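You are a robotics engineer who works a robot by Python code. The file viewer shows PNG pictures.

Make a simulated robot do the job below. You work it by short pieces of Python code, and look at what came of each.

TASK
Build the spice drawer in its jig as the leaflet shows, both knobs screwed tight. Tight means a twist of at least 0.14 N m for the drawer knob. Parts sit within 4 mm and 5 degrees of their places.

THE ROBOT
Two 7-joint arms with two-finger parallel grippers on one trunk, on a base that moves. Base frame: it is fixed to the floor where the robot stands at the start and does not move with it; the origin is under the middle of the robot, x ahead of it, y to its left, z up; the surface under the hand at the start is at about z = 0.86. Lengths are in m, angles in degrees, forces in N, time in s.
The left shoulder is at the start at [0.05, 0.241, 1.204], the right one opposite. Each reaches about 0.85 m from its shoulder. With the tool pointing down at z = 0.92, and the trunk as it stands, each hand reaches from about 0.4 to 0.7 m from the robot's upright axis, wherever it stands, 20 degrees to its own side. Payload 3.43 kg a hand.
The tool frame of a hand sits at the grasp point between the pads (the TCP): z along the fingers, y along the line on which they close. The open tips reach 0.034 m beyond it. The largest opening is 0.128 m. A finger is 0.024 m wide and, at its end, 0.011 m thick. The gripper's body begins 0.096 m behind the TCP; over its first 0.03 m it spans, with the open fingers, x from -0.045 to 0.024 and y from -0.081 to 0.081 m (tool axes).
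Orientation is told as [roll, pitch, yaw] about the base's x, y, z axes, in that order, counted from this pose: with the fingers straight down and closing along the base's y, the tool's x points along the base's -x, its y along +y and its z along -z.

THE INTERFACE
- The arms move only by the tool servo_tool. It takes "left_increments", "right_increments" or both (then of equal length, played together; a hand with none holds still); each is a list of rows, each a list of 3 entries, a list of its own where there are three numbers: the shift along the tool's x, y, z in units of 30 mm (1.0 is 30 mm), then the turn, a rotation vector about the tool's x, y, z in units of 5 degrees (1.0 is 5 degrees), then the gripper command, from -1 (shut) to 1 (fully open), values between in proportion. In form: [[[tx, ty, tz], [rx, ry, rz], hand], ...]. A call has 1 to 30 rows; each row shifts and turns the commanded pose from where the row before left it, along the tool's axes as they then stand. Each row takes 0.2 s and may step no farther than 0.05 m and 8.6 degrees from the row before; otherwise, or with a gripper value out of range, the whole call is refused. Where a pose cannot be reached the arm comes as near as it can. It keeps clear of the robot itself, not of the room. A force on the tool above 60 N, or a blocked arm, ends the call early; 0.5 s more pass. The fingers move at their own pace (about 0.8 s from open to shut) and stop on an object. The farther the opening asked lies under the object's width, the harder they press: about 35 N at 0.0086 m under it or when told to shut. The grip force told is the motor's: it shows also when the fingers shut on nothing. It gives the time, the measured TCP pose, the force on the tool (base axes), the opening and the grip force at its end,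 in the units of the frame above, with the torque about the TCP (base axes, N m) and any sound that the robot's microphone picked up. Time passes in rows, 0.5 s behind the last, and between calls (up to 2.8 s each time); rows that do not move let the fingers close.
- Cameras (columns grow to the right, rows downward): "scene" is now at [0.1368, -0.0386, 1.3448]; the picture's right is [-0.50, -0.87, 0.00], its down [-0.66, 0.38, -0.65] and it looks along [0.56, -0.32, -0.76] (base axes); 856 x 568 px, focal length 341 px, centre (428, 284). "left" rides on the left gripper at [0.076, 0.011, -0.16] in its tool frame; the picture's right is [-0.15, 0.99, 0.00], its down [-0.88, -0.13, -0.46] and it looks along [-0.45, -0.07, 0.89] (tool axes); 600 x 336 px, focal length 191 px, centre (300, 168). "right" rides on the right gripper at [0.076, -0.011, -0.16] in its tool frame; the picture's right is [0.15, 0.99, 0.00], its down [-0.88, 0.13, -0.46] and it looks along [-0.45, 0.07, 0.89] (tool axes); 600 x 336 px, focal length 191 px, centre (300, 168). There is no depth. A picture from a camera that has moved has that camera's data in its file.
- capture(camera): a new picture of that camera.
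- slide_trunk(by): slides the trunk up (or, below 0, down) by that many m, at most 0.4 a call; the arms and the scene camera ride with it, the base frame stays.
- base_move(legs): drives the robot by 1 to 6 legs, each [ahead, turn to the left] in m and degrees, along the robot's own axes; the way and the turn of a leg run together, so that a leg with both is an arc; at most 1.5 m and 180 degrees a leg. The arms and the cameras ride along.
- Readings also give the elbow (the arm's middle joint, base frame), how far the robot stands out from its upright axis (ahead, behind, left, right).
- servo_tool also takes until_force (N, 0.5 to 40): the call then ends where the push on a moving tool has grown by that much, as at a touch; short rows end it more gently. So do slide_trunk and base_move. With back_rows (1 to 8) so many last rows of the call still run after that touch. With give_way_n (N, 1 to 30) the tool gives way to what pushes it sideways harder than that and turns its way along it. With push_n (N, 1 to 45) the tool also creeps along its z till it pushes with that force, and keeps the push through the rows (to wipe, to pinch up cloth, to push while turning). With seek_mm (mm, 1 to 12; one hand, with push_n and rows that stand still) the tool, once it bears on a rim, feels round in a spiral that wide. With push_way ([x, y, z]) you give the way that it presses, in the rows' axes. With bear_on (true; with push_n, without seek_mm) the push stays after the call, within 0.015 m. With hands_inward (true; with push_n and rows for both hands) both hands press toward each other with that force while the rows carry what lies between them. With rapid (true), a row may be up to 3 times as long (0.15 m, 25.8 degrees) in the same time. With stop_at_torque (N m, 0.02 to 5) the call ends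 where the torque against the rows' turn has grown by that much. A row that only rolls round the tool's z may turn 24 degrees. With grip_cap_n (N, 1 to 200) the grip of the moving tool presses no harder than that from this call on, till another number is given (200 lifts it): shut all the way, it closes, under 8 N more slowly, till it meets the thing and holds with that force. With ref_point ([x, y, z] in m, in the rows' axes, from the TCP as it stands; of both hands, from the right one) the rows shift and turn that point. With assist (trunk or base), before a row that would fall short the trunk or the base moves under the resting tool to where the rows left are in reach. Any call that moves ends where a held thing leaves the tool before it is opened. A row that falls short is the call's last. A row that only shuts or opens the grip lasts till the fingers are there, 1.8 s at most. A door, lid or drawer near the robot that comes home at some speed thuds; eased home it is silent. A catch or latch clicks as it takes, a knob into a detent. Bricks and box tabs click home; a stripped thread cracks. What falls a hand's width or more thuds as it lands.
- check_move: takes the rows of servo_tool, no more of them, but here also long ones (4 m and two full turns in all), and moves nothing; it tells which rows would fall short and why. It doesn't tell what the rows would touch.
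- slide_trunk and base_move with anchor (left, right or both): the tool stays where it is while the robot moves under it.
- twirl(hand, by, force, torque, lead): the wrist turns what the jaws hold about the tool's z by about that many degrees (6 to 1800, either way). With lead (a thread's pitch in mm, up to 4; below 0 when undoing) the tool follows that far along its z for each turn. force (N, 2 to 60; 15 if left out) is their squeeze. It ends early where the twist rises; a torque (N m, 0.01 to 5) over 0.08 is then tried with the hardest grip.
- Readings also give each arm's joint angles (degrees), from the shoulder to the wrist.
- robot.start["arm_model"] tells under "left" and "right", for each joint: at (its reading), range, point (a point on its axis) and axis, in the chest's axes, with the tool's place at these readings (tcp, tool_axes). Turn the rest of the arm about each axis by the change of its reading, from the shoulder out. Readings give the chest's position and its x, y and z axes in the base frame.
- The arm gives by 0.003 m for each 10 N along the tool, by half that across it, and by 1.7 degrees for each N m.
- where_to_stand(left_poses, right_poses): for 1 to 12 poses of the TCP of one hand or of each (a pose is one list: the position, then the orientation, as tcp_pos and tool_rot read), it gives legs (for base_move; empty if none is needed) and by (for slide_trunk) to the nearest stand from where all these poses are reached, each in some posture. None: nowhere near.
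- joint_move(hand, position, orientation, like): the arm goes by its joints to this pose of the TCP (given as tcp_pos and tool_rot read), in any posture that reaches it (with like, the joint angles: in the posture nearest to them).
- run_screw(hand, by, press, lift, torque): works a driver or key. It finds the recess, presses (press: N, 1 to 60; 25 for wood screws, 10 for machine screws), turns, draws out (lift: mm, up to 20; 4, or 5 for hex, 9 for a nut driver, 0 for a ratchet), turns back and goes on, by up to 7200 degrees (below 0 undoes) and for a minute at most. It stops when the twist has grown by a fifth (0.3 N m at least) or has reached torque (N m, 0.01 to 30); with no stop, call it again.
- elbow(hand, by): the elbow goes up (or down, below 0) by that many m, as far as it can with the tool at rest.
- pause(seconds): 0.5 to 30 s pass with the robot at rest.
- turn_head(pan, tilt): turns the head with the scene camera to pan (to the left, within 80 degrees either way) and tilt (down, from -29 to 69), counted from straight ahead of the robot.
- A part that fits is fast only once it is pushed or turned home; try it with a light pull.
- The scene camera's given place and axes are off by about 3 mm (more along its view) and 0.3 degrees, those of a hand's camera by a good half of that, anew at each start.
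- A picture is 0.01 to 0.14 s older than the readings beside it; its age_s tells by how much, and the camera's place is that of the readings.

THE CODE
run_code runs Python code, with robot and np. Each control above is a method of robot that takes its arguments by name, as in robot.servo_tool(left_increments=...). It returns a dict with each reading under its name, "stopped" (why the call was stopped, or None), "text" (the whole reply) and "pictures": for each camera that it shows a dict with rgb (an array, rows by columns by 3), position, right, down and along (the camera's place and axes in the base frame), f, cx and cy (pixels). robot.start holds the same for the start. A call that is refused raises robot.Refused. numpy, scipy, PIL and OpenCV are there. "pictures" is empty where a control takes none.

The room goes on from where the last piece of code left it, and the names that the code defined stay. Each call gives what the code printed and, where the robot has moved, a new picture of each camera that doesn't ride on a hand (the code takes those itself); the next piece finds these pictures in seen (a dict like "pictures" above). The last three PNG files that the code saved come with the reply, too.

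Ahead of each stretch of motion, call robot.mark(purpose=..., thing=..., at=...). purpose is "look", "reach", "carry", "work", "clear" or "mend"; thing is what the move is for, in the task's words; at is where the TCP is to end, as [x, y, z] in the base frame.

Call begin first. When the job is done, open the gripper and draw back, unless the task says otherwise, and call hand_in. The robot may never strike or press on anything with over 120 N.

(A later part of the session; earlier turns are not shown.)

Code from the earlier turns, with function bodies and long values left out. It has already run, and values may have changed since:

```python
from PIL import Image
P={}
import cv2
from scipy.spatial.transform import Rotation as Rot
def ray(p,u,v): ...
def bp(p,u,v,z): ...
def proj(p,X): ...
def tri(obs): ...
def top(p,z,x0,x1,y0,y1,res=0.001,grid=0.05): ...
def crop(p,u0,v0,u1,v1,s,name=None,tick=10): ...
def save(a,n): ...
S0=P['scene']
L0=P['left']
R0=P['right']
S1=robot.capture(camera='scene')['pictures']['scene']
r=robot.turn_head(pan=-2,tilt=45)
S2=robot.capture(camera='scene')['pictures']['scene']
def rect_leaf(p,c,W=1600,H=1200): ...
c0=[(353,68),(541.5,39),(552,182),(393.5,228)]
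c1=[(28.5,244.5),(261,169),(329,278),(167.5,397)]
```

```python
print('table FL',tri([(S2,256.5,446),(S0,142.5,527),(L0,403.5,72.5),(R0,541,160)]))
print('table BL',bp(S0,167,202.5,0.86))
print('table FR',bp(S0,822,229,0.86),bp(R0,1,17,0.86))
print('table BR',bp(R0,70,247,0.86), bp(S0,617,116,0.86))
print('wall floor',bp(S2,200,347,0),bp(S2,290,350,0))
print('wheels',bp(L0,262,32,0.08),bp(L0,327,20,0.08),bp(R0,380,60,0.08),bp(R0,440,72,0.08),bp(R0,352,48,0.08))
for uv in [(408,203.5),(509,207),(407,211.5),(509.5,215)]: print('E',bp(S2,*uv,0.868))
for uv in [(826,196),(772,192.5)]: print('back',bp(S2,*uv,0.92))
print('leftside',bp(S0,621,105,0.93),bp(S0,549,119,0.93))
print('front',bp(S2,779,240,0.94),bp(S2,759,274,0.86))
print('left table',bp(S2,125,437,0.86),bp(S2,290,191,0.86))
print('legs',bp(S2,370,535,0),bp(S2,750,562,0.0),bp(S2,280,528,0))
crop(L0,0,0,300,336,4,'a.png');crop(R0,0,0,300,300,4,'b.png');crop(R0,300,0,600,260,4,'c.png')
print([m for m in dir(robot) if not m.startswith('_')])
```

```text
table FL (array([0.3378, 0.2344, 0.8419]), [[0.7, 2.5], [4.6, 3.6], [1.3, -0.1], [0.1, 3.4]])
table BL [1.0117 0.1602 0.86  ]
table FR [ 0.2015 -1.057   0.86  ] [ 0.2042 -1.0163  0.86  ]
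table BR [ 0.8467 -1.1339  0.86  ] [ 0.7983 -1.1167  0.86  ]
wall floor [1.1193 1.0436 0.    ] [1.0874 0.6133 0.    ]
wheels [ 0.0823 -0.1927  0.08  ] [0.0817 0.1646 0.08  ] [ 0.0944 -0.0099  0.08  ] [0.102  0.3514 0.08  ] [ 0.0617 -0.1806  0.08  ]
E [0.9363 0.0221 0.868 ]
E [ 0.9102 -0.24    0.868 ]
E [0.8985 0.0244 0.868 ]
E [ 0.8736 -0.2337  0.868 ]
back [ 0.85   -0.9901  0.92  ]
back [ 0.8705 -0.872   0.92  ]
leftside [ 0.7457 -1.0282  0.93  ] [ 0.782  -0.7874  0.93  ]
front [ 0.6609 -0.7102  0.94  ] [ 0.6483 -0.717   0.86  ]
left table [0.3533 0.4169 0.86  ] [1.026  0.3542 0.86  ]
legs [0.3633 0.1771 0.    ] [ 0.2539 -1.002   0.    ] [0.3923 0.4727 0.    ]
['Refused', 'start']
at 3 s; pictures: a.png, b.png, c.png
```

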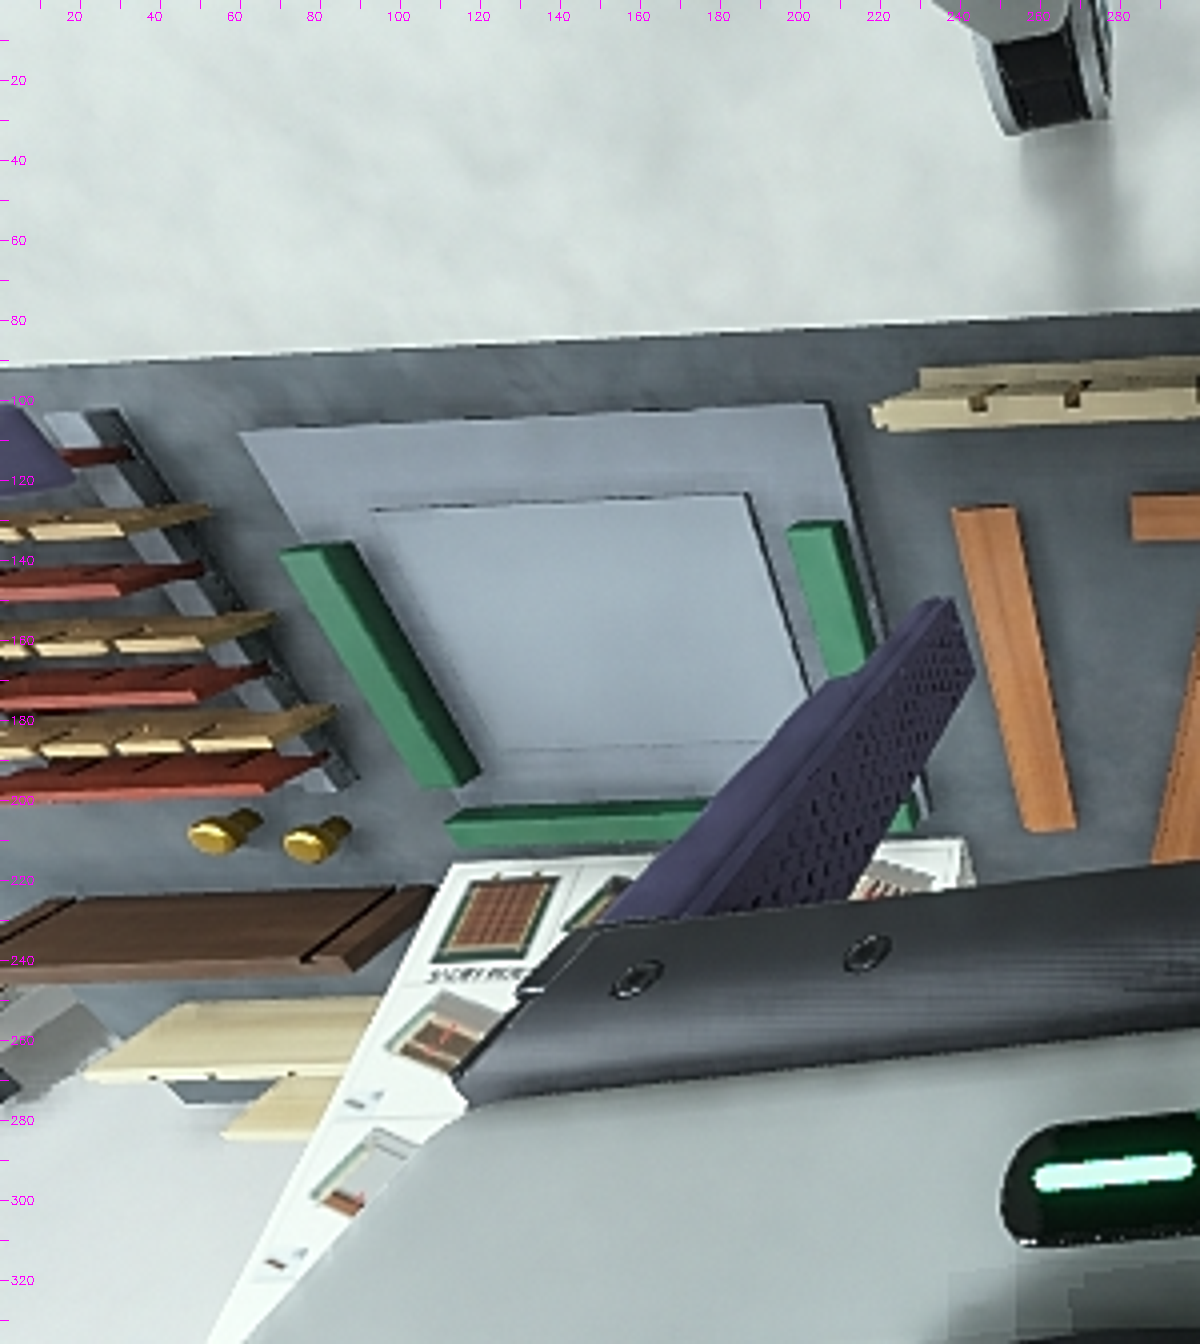

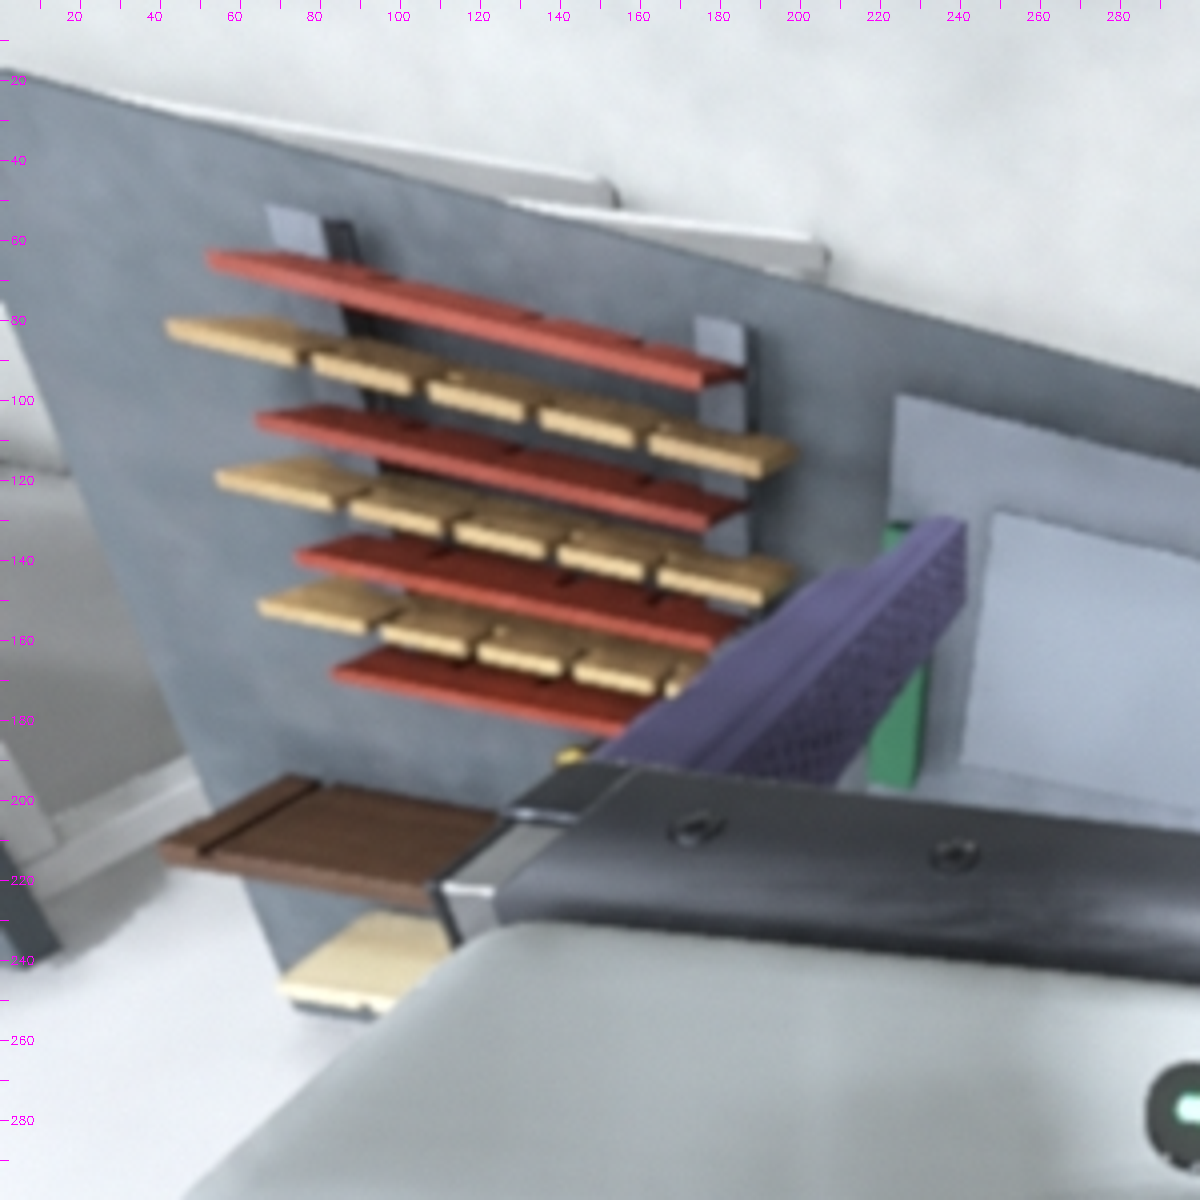

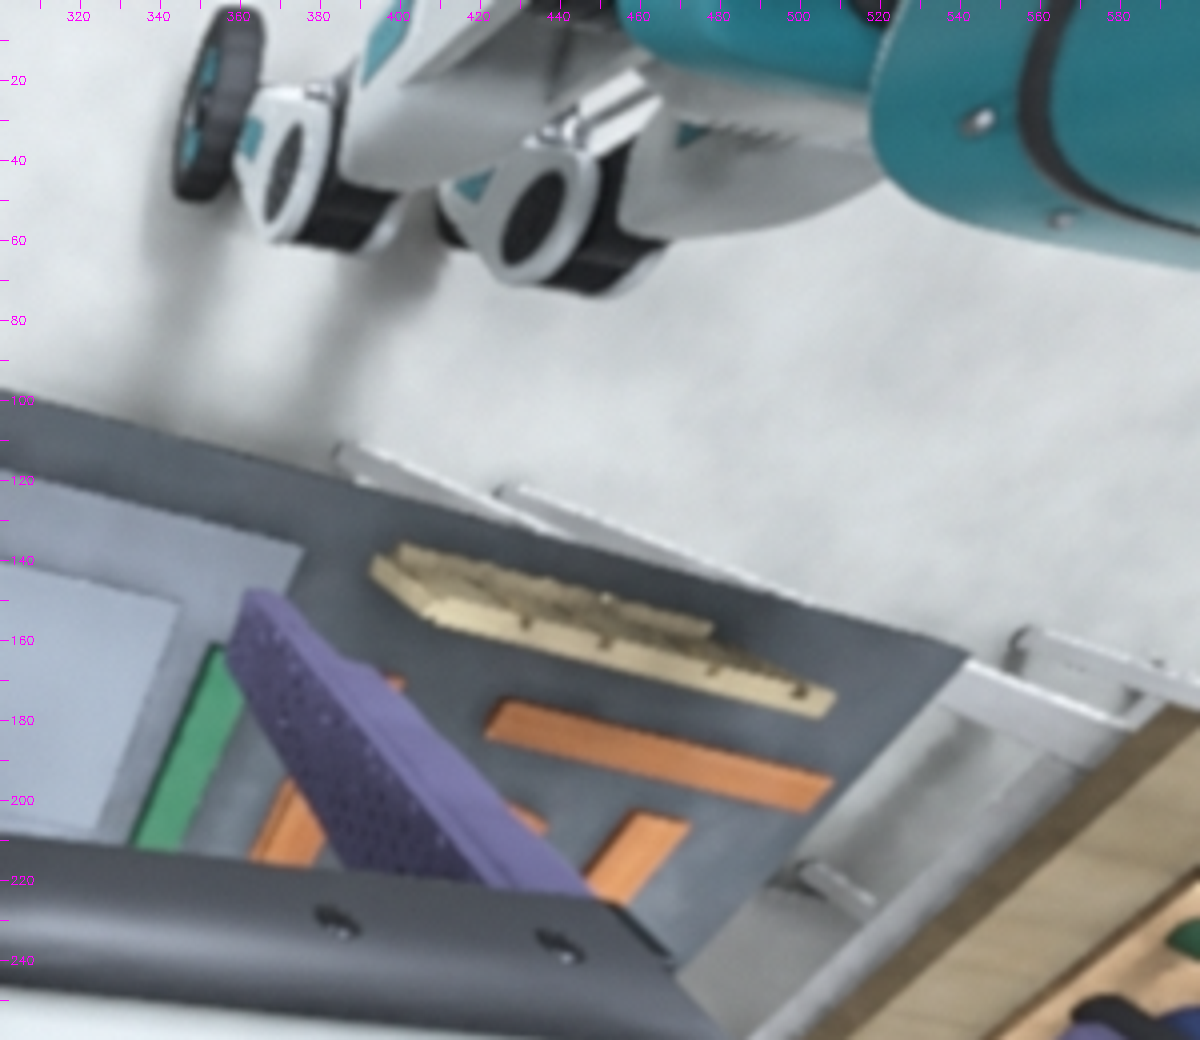

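```python
print('back TR',tri([(S2,826.5,196),(S0,583,98.5),(L0,55.5,284)]))
print('lside TR',tri([(S0,621,105.5),(L0,21,269),(R0,70,247.5)]))
print('front TL near',tri([(S2,784.5,246),(S0,565.5,145.5),(L0,87.5,240)]))
print('front BL near',tri([(S2,757.5,274.5),(S0,557,173.5),(L0,106.5,221.5)]))
print('jig plate FL',tri([(S2,597,436.5),(S0,480.5,348.5),(L0,206.5,100.8),(R0,376.5,137)]))
print('jig plate FR',tri([(S0,649.5,279),(L0,60,108),(R0,224,99)]))
print('platf FL',tri([(S2,632,401.5),(S0,497,308),(L0,186.5,123.3),(R0,345,151)]))
print('platf FR',tri([(S2,801,412.5),(S0,606.5,268),(L0,92.5,127.5),(R0,248,128)]))
print('rside top back-inner',tri([(S2,370,406.5),(S0,261,421.5)]))
print('next table',bp(S0,644,98,0.86),bp(S0,856,190,0.86),bp(R0,14,238,0.86),bp(R0,0,212,0.86))
for uv in [(600,67),(560,64),(530,55),(518,35),(500,22),(460,10),(480,58),(455,57),(390,45)]:
    d=ray(R0,*uv); o=R0['position']
    print(uv,[np.round(o+d*(y-o[1])/d[1],3).tolist() for y in (-0.12,0,0.1)])
AM=robot.start['arm_model']
def fk(side,q):
    m=AM[side];R=np.eye(3);t=np.zeros(3);axes=[];pts=[]
    for i in range(7):
        a=np.array(m['axis'][i]);a/=np.linalg.norm(a);p=np.array(m['point'][i])
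        axes.append(R@a);pts.append(R@p+t)
        Ri=Rot.from_rotvec(a*np.radians(q[i]-m['at'][i])).as_matrix()
        t=t+R@(p-Ri@p);R=R@Ri
    return R@np.array(m['tcp'])+t,R@np.array(m['tool_axes']).T,np.array(axes),np.array(pts)
for s in ['left','right']:
    print(fk(s,[0,0,0,2,0,0,0]))
R_DOWN=np.diag([-1.,1,-1])
def rpy2R(r): return Rot.from_euler('xyz',r,degrees=True).as_matrix()@R_DOWN
def R2rpy(R): return Rot.from_matrix(R@R_DOWN.T).as_euler('xyz',degrees=True)
for pose in ([0.86,-0.85,0.92,0,0,84],[0.86,-0.85,0.92,0,0,-96],[0.76,-0.88,0.92,0,0,84]):
    try:
        r=robot.where_to_stand(right_poses=[pose]); print(r['text'])
    except Exception as e: print(e)
```

```text
back TR (array([ 0.8512, -0.9939,  0.9222]), [[1.4, -1.1], [0.7, -1.2], [2.5, -1.8]])
lside TR (array([ 0.7419, -1.0198,  0.9364]), [[0.1, -1.7], [1.8, -1.8], [-0.7, 0.2]])
front TL near (array([ 0.668 , -0.7422,  0.9205]), [[0.2, -0.8], [0.8, -0.6], [1.3, -0.9]])
front BL near (array([ 0.6447, -0.712 ,  0.8652]), [[2.2, -1.1], [0.5, -0.9], [2.3, -1.3]])
jig plate FL (array([ 0.3269, -0.244 ,  0.8702]), [[1.1, 0.0], [0.3, 0.5], [0.5, -0.7], [-0.3, 1.1]])
jig plate FR (array([ 0.2906, -0.6011,  0.8716]), [[0.9, -1.0], [1.3, -0.7], [-0.1, 0.4]])
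platf FL (array([ 0.3715, -0.3107,  0.8769]), [[0.8, 0.4], [1.0, 1.3], [0.4, -0.2], [-0.0, 1.5]])
platf FR (array([ 0.3465, -0.5464,  0.8772]), [[2.4, 0.5], [0.4, -0.4], [1.7, -0.5], [-0.0, 0.7]])
rside top back-inner (array([0.3486, 0.063 , 0.9396]), [[0.2, -0.4], [-0.1, 0.5]])
next table [ 0.8477 -1.3106  0.86  ] [ 0.2311 -1.2931  0.86  ] [ 0.8289 -1.2986  0.86  ] [ 0.7172 -1.2828  0.86  ]
(600, 67) [[0.16, -0.12, 1.072], [0.141, 0.0, 0.984], [0.125, 0.1, 0.911]]
(560, 64) [[0.156, -0.12, 1.033], [0.135, 0.0, 0.932], [0.118, 0.1, 0.847]]
(530, 55) [[0.143, -0.12, 0.99], [0.118, 0.0, 0.872], [0.097, 0.1, 0.773]]
(518, 35) [[0.114, -0.12, 0.954], [0.078, 0.0, 0.823], [0.048, 0.1, 0.713]]
(500, 22) [[0.089, -0.12, 0.908], [0.044, -0.0, 0.759], [0.007, 0.1, 0.635]]
(460, 10) [[0.045, -0.12, 0.786], [-0.016, 0.0, 0.592], [-0.066, 0.1, 0.431]]
(480, 58) [[0.142, -0.12, 0.903], [0.117, -0.0, 0.754], [0.096, 0.1, 0.629]]
(455, 57) [[0.137, -0.12, 0.836], [0.11, 0.0, 0.661], [0.087, 0.1, 0.515]]
(390, 45) [[0.076, -0.12, 0.451], [0.026, 0.0, 0.133], [-0.015, 0.1, -0.131]]
(array([ 0.0687,  0.241 , -0.8463]), array([[-0.9994, -0.    ,  0.0348],
       [-0.    ,  1.    , -0.0002],
       [-0.0348, -0.0002, -0.9994]]), array([[ 0.    , -1.    ,  0.    ],
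       [ 1.    ,  0.    , -0.0001],
       [ 0.0001,  0.0001,  1.    ],
       [ 0.0001, -1.    ,  0.0001],
       [-0.0349,  0.0001,  0.9994],
       [ 0.    , -1.    ,  0.0002],
       [-0.0348,  0.0002,  0.9994]]), array([[ 0.05  ,  0.1768,  0.    ],
       [ 0.05  ,  0.2412,  0.    ],
       [ 0.05  ,  0.2411, -0.093 ],
       [ 0.0699,  0.2412, -0.31  ],
       [ 0.0533,  0.2412, -0.4066],
       [ 0.0604,  0.2411, -0.6105],
       [ 0.0623,  0.2411, -0.6654]]))
(array([ 0.0687, -0.2411, -0.8464]), array([[-0.9994, -0.    ,  0.0349],
       [-0.    ,  1.    ,  0.    ],
       [-0.0349,  0.    , -0.9994]]), array([[ 0.    , -1.    ,  0.    ],
       [-1.    ,  0.    , -0.    ],
       [ 0.    ,  0.0001, -1.    ],
       [-0.    , -1.    , -0.0001],
       [ 0.035 ,  0.0001, -0.9994],
       [-0.    , -1.    , -0.    ],
       [ 0.0349,  0.    , -0.9994]]), array([[ 0.05  , -0.1767,  0.    ],
       [ 0.05  , -0.2411,  0.    ],
       [ 0.05  , -0.2411, -0.0931],
       [ 0.07  , -0.2411, -0.31  ],
       [ 0.0533, -0.2411, -0.4067],
       [ 0.0604, -0.2411, -0.6106],
       [ 0.0623, -0.2411, -0.6655]]))
legs: None
by: None
legs: None
by: None
legs: [[0.0, -90.0], [0.75, 0.0], [0.0, 150.0]]
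by: 0.0
at 3 s; pictures: scene
```

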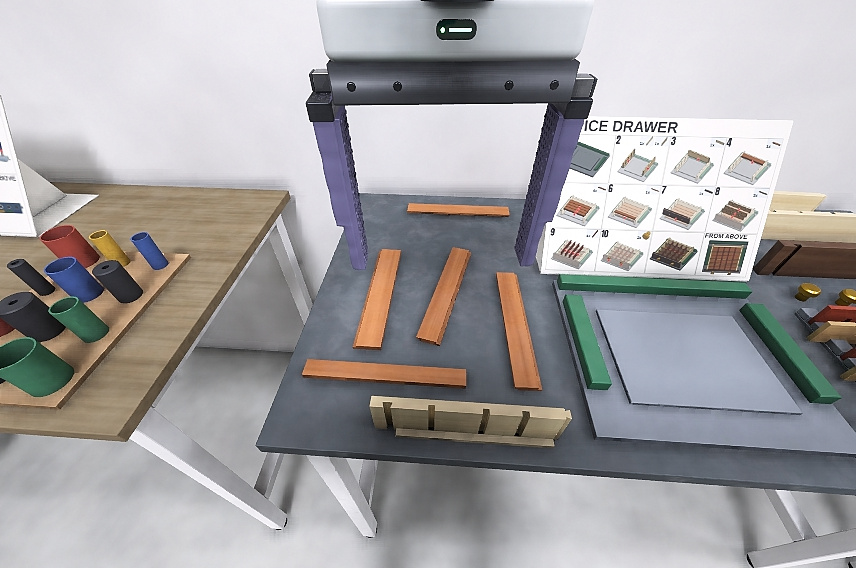

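```python
import time
TH=np.radians(-6.0);TO=np.array([0.331,0.22])
def t2w(u,v): return TO+u*np.array([np.cos(TH),np.sin(TH)])+v*np.array([-np.sin(TH),np.cos(TH)])
def w2t(p): 
    d=np.array(p[:2])-TO; return np.array([d@[np.cos(TH),np.sin(TH)],d@[-np.sin(TH),np.cos(TH)]])
def legs_end(legs,st=(0.0022,-0.0004,0.1)):
    x,y,h=st;h=np.radians(h)
    for a,t in legs:
        t=np.radians(t)
        if abs(t)<1e-6: x+=a*np.cos(h);y+=a*np.sin(h)
        else: x+=a/t*(np.sin(h+t)-np.sin(h));y-=a/t*(np.cos(h+t)-np.cos(h))
        h+=t
    return x,y,np.degrees(h)
t0=time.time()
for hand,v in (('right',-1.02),('right',-0.6),('left',-0.3)):
  for u in (0.44,0.5,0.55,0.58,0.6,0.62,0.64):
    p=t2w(u,v)
    r=robot.where_to_stand(**{hand+'_poses':[[p[0],p[1],0.91,0,0,84]]})
    if r['legs'] is None: print(hand,v,u,None)
    else:
        e=legs_end(r['legs']); print(hand,v,u,np.round(e,3),'T',w2t(e),round(e[2]+6),r['by'])
    if time.time()-t0>50: break
print(time.time()-t0)
```

```text
right -1.02 0.44 [ 0.078 -0.525 15.1  ] T [-0.1739 -0.7677] 21 0.0
right -1.02 0.5 [ 0.004 -0.75  60.1  ] T [-0.2243 -0.9993] 66 0.0
right -1.02 0.55 [ 0.004 -0.75  60.1  ] T [-0.2243 -0.9993] 66 0.0
right -1.02 0.58 [ 0.004 -0.75  60.1  ] T [-0.2243 -0.9993] 66 0.0
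right -1.02 0.6 [ 0.078 -0.675 90.1  ] T [-0.1581 -0.9169] 96 -0.2
right -1.02 0.62 None
right -1.02 0.64 None
right -0.6 0.44 [ 0.078 -0.15  30.1  ] T [-0.2134 -0.3947] 36 0.0
right -0.6 0.5 [ 0.078 -0.15  60.1  ] T [-0.2134 -0.3947] 66 0.0
right -0.6 0.55 [ 0.078 -0.15  60.1  ] T [-0.2134 -0.3947] 66 0.0
right -0.6 0.58 [ 0.078 -0.15  60.1  ] T [-0.2134 -0.3947] 66 0.0
right -0.6 0.6 [ 0.078 -0.3   60.1  ] T [-0.1977 -0.5439] 66 -0.2
right -0.6 0.62 None
right -0.6 0.64 None
left -0.3 0.44 [  0.077  -0.    -59.9  ] T [-0.2294 -0.2456] -54 0.0
left -0.3 0.5 [  0.078  -0.15  -59.9  ] T [-0.2134 -0.3947] -54 0.0
left -0.3 0.55 [  0.078  -0.15  -59.9  ] T [-0.2134 -0.3947] -54 0.0
left -0.3 0.58 [  0.078  -0.15  -59.9  ] T [-0.2134 -0.3947] -54 0.0
left -0.3 0.6 None
left -0.3 0.62 None
left -0.3 0.64 None
12.79692029953003
at 3 s; pictures: scene
```

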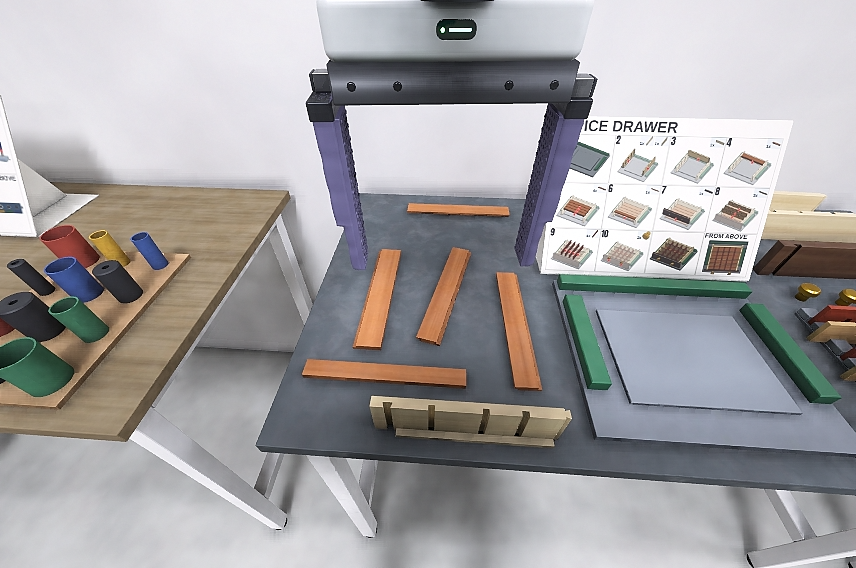

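```python
crop(S2,360,385,470,450,12,'a.png',tick=5)
crop(S2,470,390,580,455,12,'b.png',tick=5)
crop(L0,210,80,350,116,10,'c.png',tick=5)
print(bp(S0,366,181,0.865),w2t(bp(S0,366,181,0.865)))
```

```text
[ 0.8538 -0.2749  0.865 ] [ 0.5716 -0.4375]
at 3 s; pictures: a.png, b.png, c.png
```

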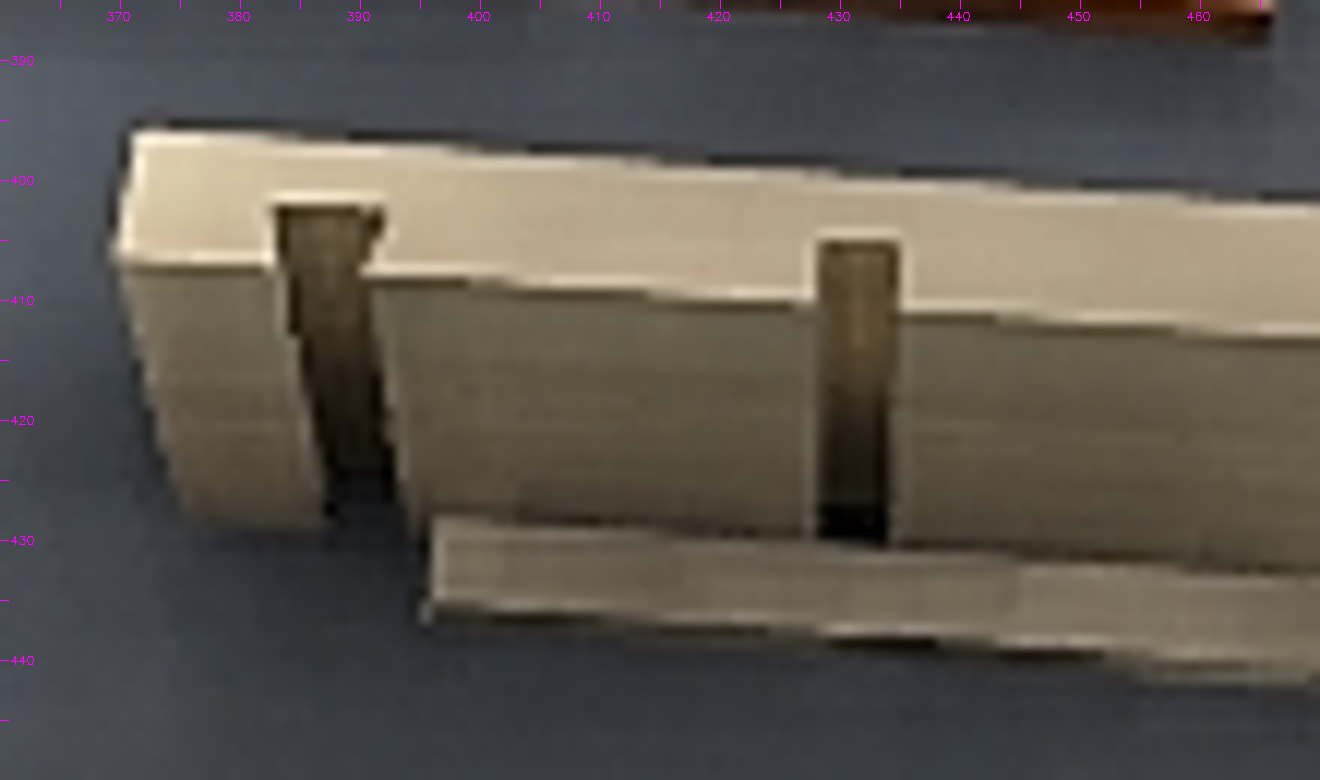

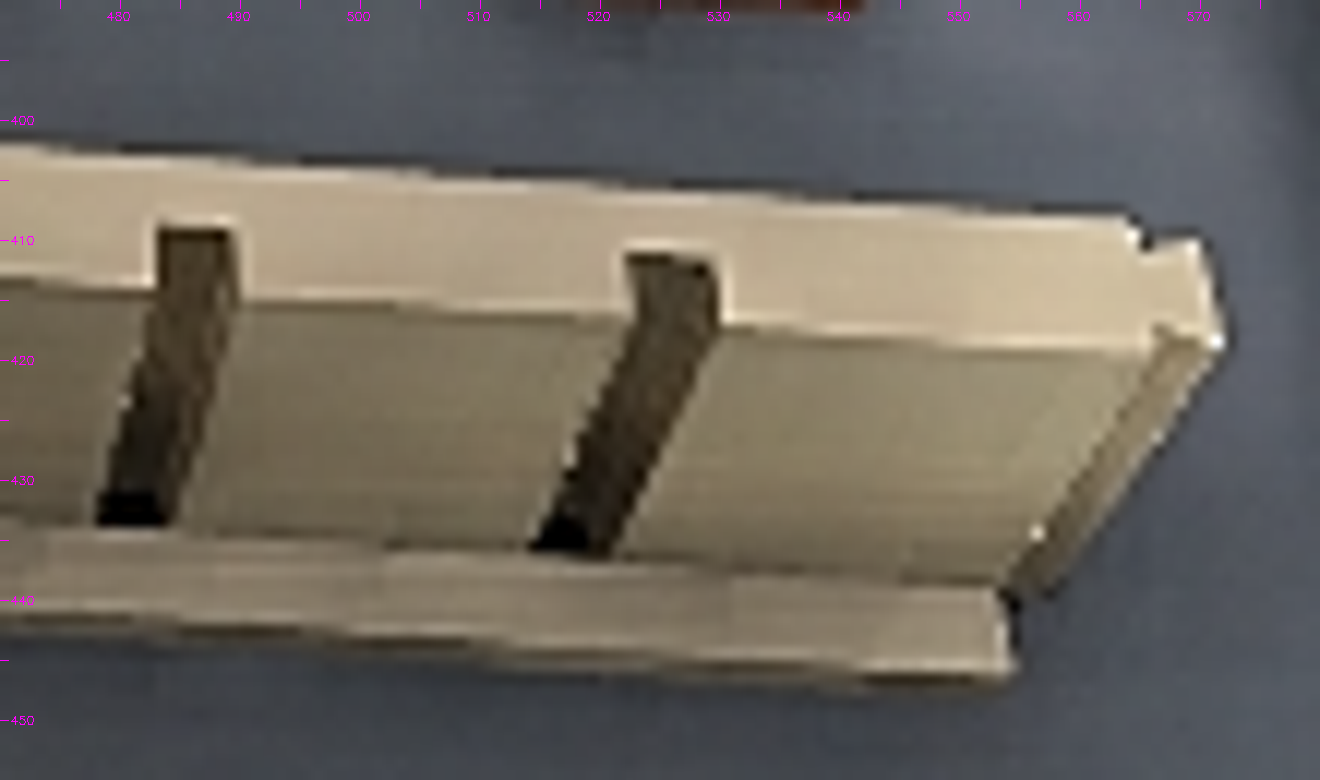

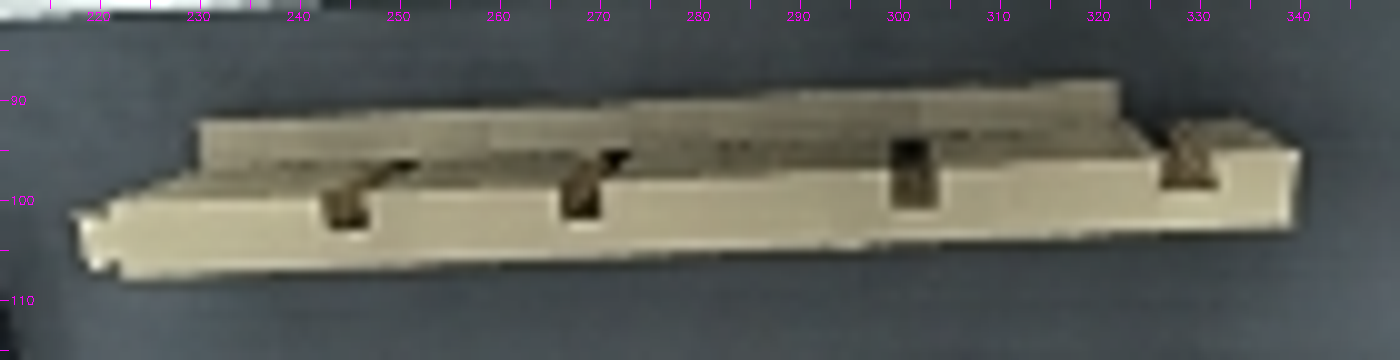

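```python
pts={'back_out':((371,395.7),(339,102.8)),'back_in':((369.7,406.8),(340,94.8)),'sh_out':((564,408),(222,107.8)),'sh_in':((566,419.3),(221,100)),
'g1b':((387.4,402),(328.8,98.6)),'g2b':((431.5,405),(301.3,100.8)),'g3b':((486.3,409),(268,102)),'g4b':((526,411.3),(244.7,102.8)),
'ledge_b':((396,435.3),(321.7,88)),'ledge_f':((554.3,445.8),(230,92.2)),'tip':((571,414.3),(218.3,104))}
for k,(a,b) in pts.items():
    print(k,bp(S2,*a,0.935),bp(L0,*b,0.935),tri([(S2,*a),(L0,*b)]))
lib='''
import numpy as np
from scipy.spatial.transform import Rotation as Rot, Slerp
'''
from scipy.spatial.transform import Slerp
from scipy.optimize import least_squares
def ik(side,p,R,q0,w0=0.002):
    m=AM[side];lo=np.array(m['range'])[:,0];hi=np.array(m['range'])[:,1]
    q0=np.clip(q0,lo+0.5,hi-0.5)
    def f(q):
        t,Rr,_,_=fk(side,q)
        return np.r_[(t-p),0.3*Rot.from_matrix(Rr@R.T).as_rotvec(),w0*np.radians(q-q0)]
    s=least_squares(f,q0,bounds=(lo,hi))
    return s.x,np.linalg.norm(s.fun[:6])
def Rz(d): return Rot.from_euler('z',d,degrees=True).as_matrix()
for yaw in (84,-96):
    for hand in ('left','right'):
        print(hand,yaw,ik(hand,np.array([0.357,-0.075,0.934-1.203]),rpy2R([0,0,yaw]),AM[hand]['at']))
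```

```text
back_out [0.3649 0.0638 0.935 ] [0.3685 0.0587 0.935 ] (array([0.3707, 0.0633, 0.923 ]), [[1.9, 0.2], [1.1, -0.1]])
back_in [0.3498 0.0643 0.935 ] [0.353  0.0616 0.935 ] (array([0.3544, 0.0646, 0.925 ]), [[1.0, 0.1], [0.6, -0.0]])
sh_out [ 0.3396 -0.1821  0.935 ] [ 0.3423 -0.1871  0.935 ] (array([ 0.343 , -0.1875,  0.9282]), [[1.9, -0.3], [1.1, -0.2]])
sh_in [ 0.3252 -0.18    0.935 ] [ 0.3268 -0.184   0.935 ] (array([ 0.3272, -0.1838,  0.9306]), [[1.6, -0.2], [0.9, -0.1]])
g1b [0.3555 0.0421 0.935 ] [0.357  0.0382 0.935 ] (array([0.3579, 0.0408, 0.9297]), [[1.5, 0.1], [0.9, -0.1]])
g2b [ 0.3495 -0.0144  0.935 ] [ 0.3529 -0.0188  0.935 ] (array([ 0.3545, -0.0168,  0.9243]), [[1.7, 0.0], [1.0, -0.1]])
g3b [ 0.3418 -0.0834  0.935 ] [ 0.3451 -0.0881  0.935 ] (array([ 0.3463, -0.0876,  0.9253]), [[1.8, -0.1], [1.0, -0.1]])
g4b [ 0.337  -0.1329  0.935 ] [ 0.3395 -0.1367  0.935 ] (array([ 0.3402, -0.1369,  0.9281]), [[1.4, -0.1], [0.8, -0.1]])
ledge_b [0.3131 0.0297 0.935 ] [0.3346 0.0256 0.935 ] (array([0.3414, 0.0339, 0.8618]), [[1.1, 0.1], [0.6, -0.1]])
ledge_f [ 0.2945 -0.1561  0.935 ] [ 0.315  -0.1607  0.935 ] (array([ 0.3181, -0.1831,  0.8666]), [[1.3, -0.1], [0.7, -0.1]])
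tip [ 0.3312 -0.1882  0.935 ] [ 0.3337 -0.1923  0.935 ] (array([ 0.3343, -0.1932,  0.9284]), [[1.5, -0.2], [0.9, -0.1]])
left 84 (array([ 121.8989,  -12.128 , -126.4042,   94.9117,  126.924 ,  -50.5599,
        166.6899]), np.float64(5.297763244225855e-05))
right 84 (array([  56.6777,   22.7649,  -61.4611,  117.5373,   67.2276, -114.9994,
         -2.1289]), np.float64(3.408129099586555e-05))
left -96 (array([ 100.5675,   -1.5321, -106.0795,   94.9149,   99.56  ,  -73.0419,
         -2.4635]), np.float64(2.950806436193329e-05))
right -96 (array([-66.    , 147.    ,  59.1037, 120.1637, 102.8322, -60.9999,
       172.    ]), np.float64(0.047250377589078206))
at 3 s; pictures: none, as the robot has not moved
```

```python
CMD={'left':[np.array([0.372,-0.025,1.192]),R_DOWN.copy(),1.0],'right':[np.array([0.2875,-0.4333,1.150]),R_DOWN.copy(),1.0]}
LOG=[];PICS={'S0':S0,'S1':S1,'S2':S2,'L0':L0,'R0':R0};LAST=[robot.start]
def gv(w): return float(np.clip(w/0.064-1,-1,1))
def dense(start,wps,v,w,rnd):
    ps=[start[0]]+[np.array(x[0],float) for x in wps];Rs=[start[1]]+[x[1] for x in wps];gs=[start[2]]+[x[2] for x in wps]
    T=[0]
    for i in range(len(wps)):
        vi=wps[i][3] if len(wps[i])>3 else v
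        T.append(T[-1]+max(np.linalg.norm(ps[i+1]-ps[i])/vi,np.degrees(Rot.from_matrix(Rs[i].T@Rs[i+1]).magnitude())/w,0.3))
    T=np.array(T);dt=0.05;k=int(rnd/dt)
    ts=np.clip(np.arange(-k,int(T[-1]/dt)+k+2)*dt,0,T[-1])
    Pp=np.stack([np.interp(ts,T,[p[j] for p in ps]) for j in range(3)],1);G=np.interp(ts,T,gs)
    Q=Slerp(T,Rot.from_matrix(np.array(Rs)))(ts).as_quat()
    for i in range(1,len(Q)):
        if Q[i]@Q[i-1]<0:Q[i]*=-1
    A=np.c_[Pp,Q,G]
    if k>0:
        ker=np.ones(k+1)/(k+1);A=np.stack([np.convolve(A[:,j],ker,'valid') for j in range(8)],1)
    return A,(len(A)-1)*dt
def mkrows(start,wps,v=0.04,w=7.5,rnd=1.5,n=None):
    A,tt=dense(start,wps,v,w,rnd)
    if n is None:n=max(1,int(np.ceil(tt-1e-6)))
    idx=np.linspace(0,len(A)-1,n+1)[1:]
    p,R=start[0].copy(),start[1].copy();rows=[]
    for s in idx:
        a=np.array([np.interp(s,np.arange(len(A)),A[:,j]) for j in range(8)])
        Rn=Rot.from_quat(a[3:7]).as_matrix()
        rows.append([(R.T@(a[:3]-p)/0.03).tolist(),(np.degrees(Rot.from_matrix(R.T@Rn).as_rotvec())/5).tolist(),float(np.clip(a[7],-1,1))])
        p,R=a[:3],Rn
    return rows
def integ(st,rows):
    p,R=st[0].copy(),st[1].copy()
    for t,r,g in rows:
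        p=p+R@np.array(t)*0.03;R=R@Rot.from_rotvec(np.radians(np.array(r)*5)).as_matrix()
    return [p,R,rows[-1][2]]
def meas(r,h): return np.array(r[h+'_tcp_pos']),rpy2R(r[h+'_tool_rot'])
def fkw(r,h):
    t,R,_,_=fk(h,r[h+'_joint angles']);hd=r['robot x, y, heading'][2]
    return np.array(r['chest position'])+Rz(hd)@t,Rz(hd)@R
def rep(r,hs):
    for h in hs:
        p,R=meas(r,h);pf,Rf=fkw(r,h)
        print(h,'t',r['time'],'p',p,'rot',r[h+'_tool_rot'],'p-cmd',np.round((p-CMD[h][0])*1e3,1),'drot',np.round(np.degrees(Rot.from_matrix(R@CMD[h][1].T).as_rotvec()),2),'fk-cmd',np.round((pf-CMD[h][0])*1e3,1),
          '\n   F',r[h+'_force'],'T',r[h+'_ft_torque'],'w',r[h+'_grip_width'],r[h+'_gripper_force'],'q',r[h+'_joint angles'])
    known=('time','left_','right_','trunk travel','robot x','stands out','chest','head pan')
    ex=[l for l in r['text'].split('\n') if not l.startswith(known)]
    if ex or r['stopped']:print('   NOTE',r['stopped'],ex)
def run(rowsd,quiet=False,**kw):
    r=robot.servo_tool(**{h+'_increments':x for h,x in rowsd.items()},**kw)
    for h,x in rowsd.items(): CMD[h]=integ(CMD[h],x)
    LAST[0]=r;LOG.append(({h:[CMD[h][0].copy(),CMD[h][1].copy()] for h in CMD},{k:v for k,v in r.items() if k!='pictures'}))
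    if not quiet or r['stopped']:rep(r,rowsd.keys())
    if r['stopped'] or any(k in kw for k in('give_way_n','push_n','seek_mm','assist')):
        for h in rowsd: CMD[h][0],CMD[h][1]=meas(r,h)
    return r
def plan(left=None,right=None,v=0.04,w=7.5,rnd=1.5,still=0):
    d={h:x for h,x in(('left',left),('right',right)) if x}
    n=max(len(mkrows(CMD[h],x,v,w,rnd)) for h,x in d.items())
    o={h:mkrows(CMD[h],x,v,w,rnd,n) for h,x in d.items()}
    for h in o:o[h]+= [[[0,0,0],[0,0,0],o[h][-1][2]]]*still
    return o
def chk(o):
    r=robot.check_move(**{h+'_increments':x for h,x in o.items()});return r['text']
def go(left=None,right=None,v=0.04,w=7.5,rnd=1.5,still=0,quiet=False,**kw):
    o=plan(left,right,v,w,rnd,still);n=len(next(iter(o.values())))
    for i in range(0,n,30):
        r=run({h:x[i:i+30] for h,x in o.items()},quiet=quiet or i+30<n,**kw)
        if r['stopped']:break
    return r
def grip(h,g,**kw): return run({h:[[[0,0,0],[0,0,0],g]]},**kw)
def snap(cam,name):
    r=robot.capture(camera=cam);p=r['pictures'][cam];p['cam']=cam
    p['cmd']={h:[CMD[h][0].copy(),CMD[h][1].copy()] for h in CMD};p['rd']={k:v for k,v in LAST[0].items() if k not in('pictures','text')}
    PICS[name]=p;return p
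def big(p,name,s=2): return crop(p,0,0,p['rgb'].shape[1],p['rgb'].shape[0],s,name,tick=20)
def Y(yaw,roll=0,pitch=0): return rpy2R([roll,pitch,yaw])
gp=np.array([0.3625,0.0635])+0.114*np.array([np.sin(TH),-np.cos(TH)])
print(gp)
wp=[([gp[0],gp[1],1.0],Y(-96),gv(0.05))]
o=plan(left=wp);print(len(o['left']),chk(o))
robot.mark(purpose='reach',thing='right side panel',at=[gp[0],gp[1],0.927])
r=go(left=wp)
print(list(r['pictures'].keys()))
L1=snap('left','L1');S3=snap('scene','S3');big(L1,'a.png')
```

```text
[ 0.3506 -0.0499]
15 every row is in reach
left t 6.9 p [ 0.35   -0.0496  1.001 ] rot [0.1, 0.0, -96.2] p-cmd [-0.6  0.3  1. ] drot [-0.01 -0.1  -0.2 ] fk-cmd [0.3 1.  1.2] 
   F [-0.1, 0.8, 0.1] T [0.0, 0.01, -0.04] w 0.0549 0.0 q [102.0, 5.1, -95.8, 101.0, 100.8, -83.2, -1.6]
   NOTE None ["left joints allow a turn about the tool's z of: [170.0, -200.0]"]
[]
at 7 s; pictures: scene, a.png
```

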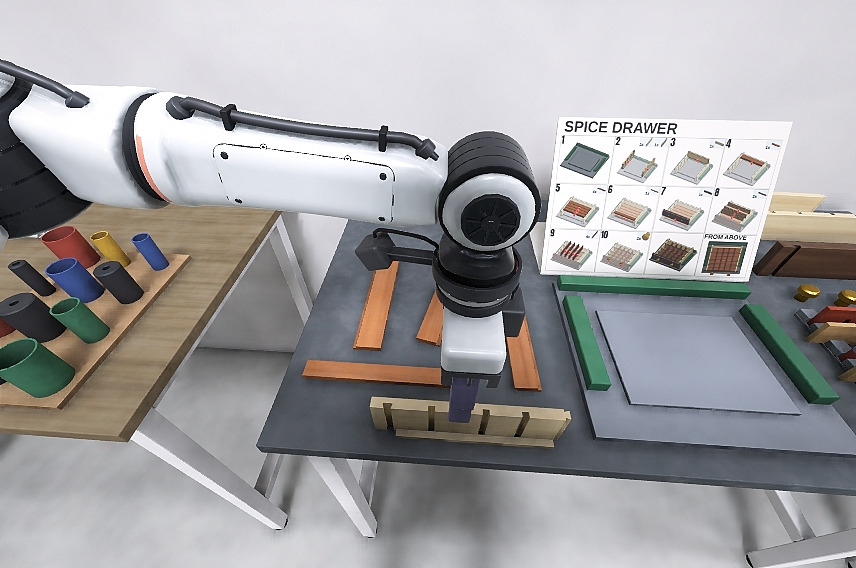

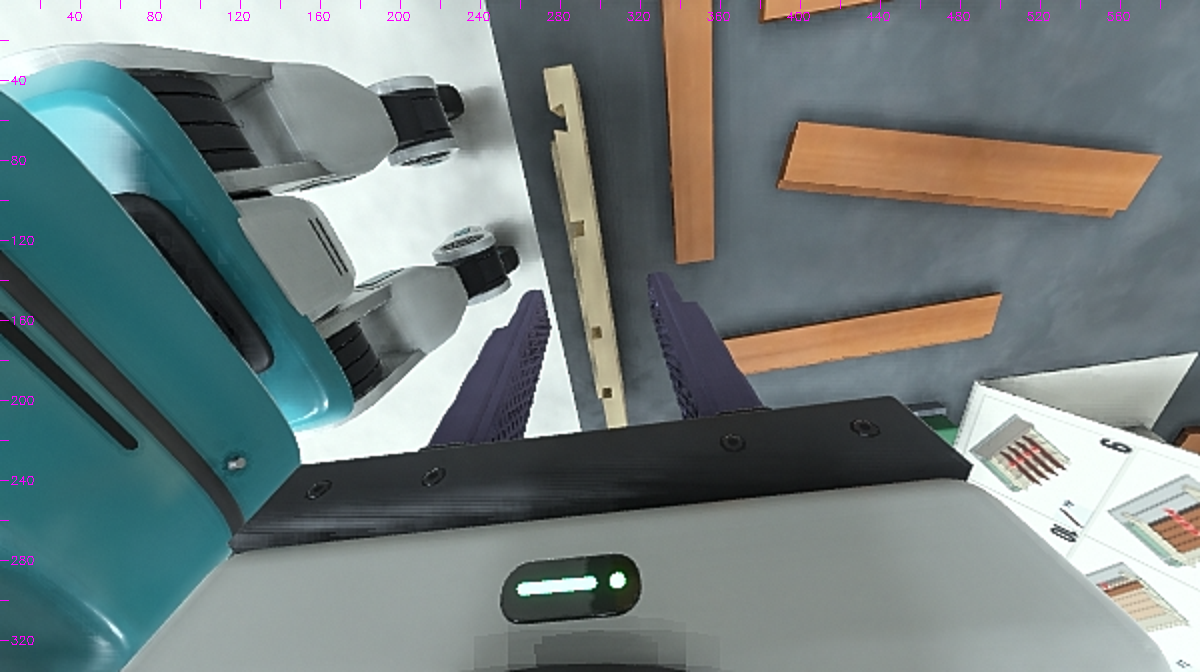

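```python
crop(L1,480,165,600,336,8,'a.png')
crop(L1,255,20,335,220,7,'b.png')
crop(L1,370,40,600,190,6,'c.png')
for uv in [(596,213),(588,222),(599,226)]: print(bp(L1,*uv,0.87),w2t(bp(L1,*uv,0.87)))
for uv in [(598,176),(487,190)]: print('leaf foot',bp(L1,*uv,0.863),w2t(bp(L1,*uv,0.863)))
for uv in [(150,218),(178,196),(177,140),(160,100),(120,100),(65,35),(40,22)]:
    print(uv,[np.round(bp(L1,*uv,z),3).tolist() for z in (0.95,0.86,0.78,0.65)])
```

```text
[ 0.8675 -0.3627  0.87  ] [ 0.5945 -0.5234]
[ 0.862  -0.3852  0.87  ] [ 0.5913 -0.5464]
[ 0.8882 -0.4032  0.87  ] [ 0.6193 -0.5615]
leaf foot [ 0.846  -0.2752  0.863 ] [ 0.5639 -0.4387]
leaf foot [ 0.6576 -0.257   0.863 ] [ 0.3747 -0.4402]
(150, 218) [[0.115, -0.104, 0.95], [0.006, -0.159, 0.86], [-0.09, -0.207, 0.78], [-0.247, -0.286, 0.65]]
(178, 196) [[0.174, -0.08, 0.95], [0.09, -0.124, 0.86], [0.016, -0.164, 0.78], [-0.104, -0.228, 0.65]]
(177, 140) [[0.214, -0.01, 0.95], [0.148, -0.024, 0.86], [0.09, -0.037, 0.78], [-0.006, -0.058, 0.65]]
(160, 100) [[0.221, 0.034, 0.95], [0.157, 0.038, 0.86], [0.101, 0.042, 0.78], [0.009, 0.048, 0.65]]
(120, 100) [[0.18, 0.044, 0.95], [0.099, 0.053, 0.86], [0.028, 0.061, 0.78], [-0.089, 0.074, 0.65]]
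(65, 35) [[0.169, 0.105, 0.95], [0.084, 0.14, 0.86], [0.008, 0.171, 0.78], [-0.115, 0.222, 0.65]]
(40, 22) [[0.155, 0.119, 0.95], [0.064, 0.16, 0.86], [-0.017, 0.196, 0.78], [-0.149, 0.254, 0.65]]
at 7 s; pictures: a.png, b.png, c.png
```

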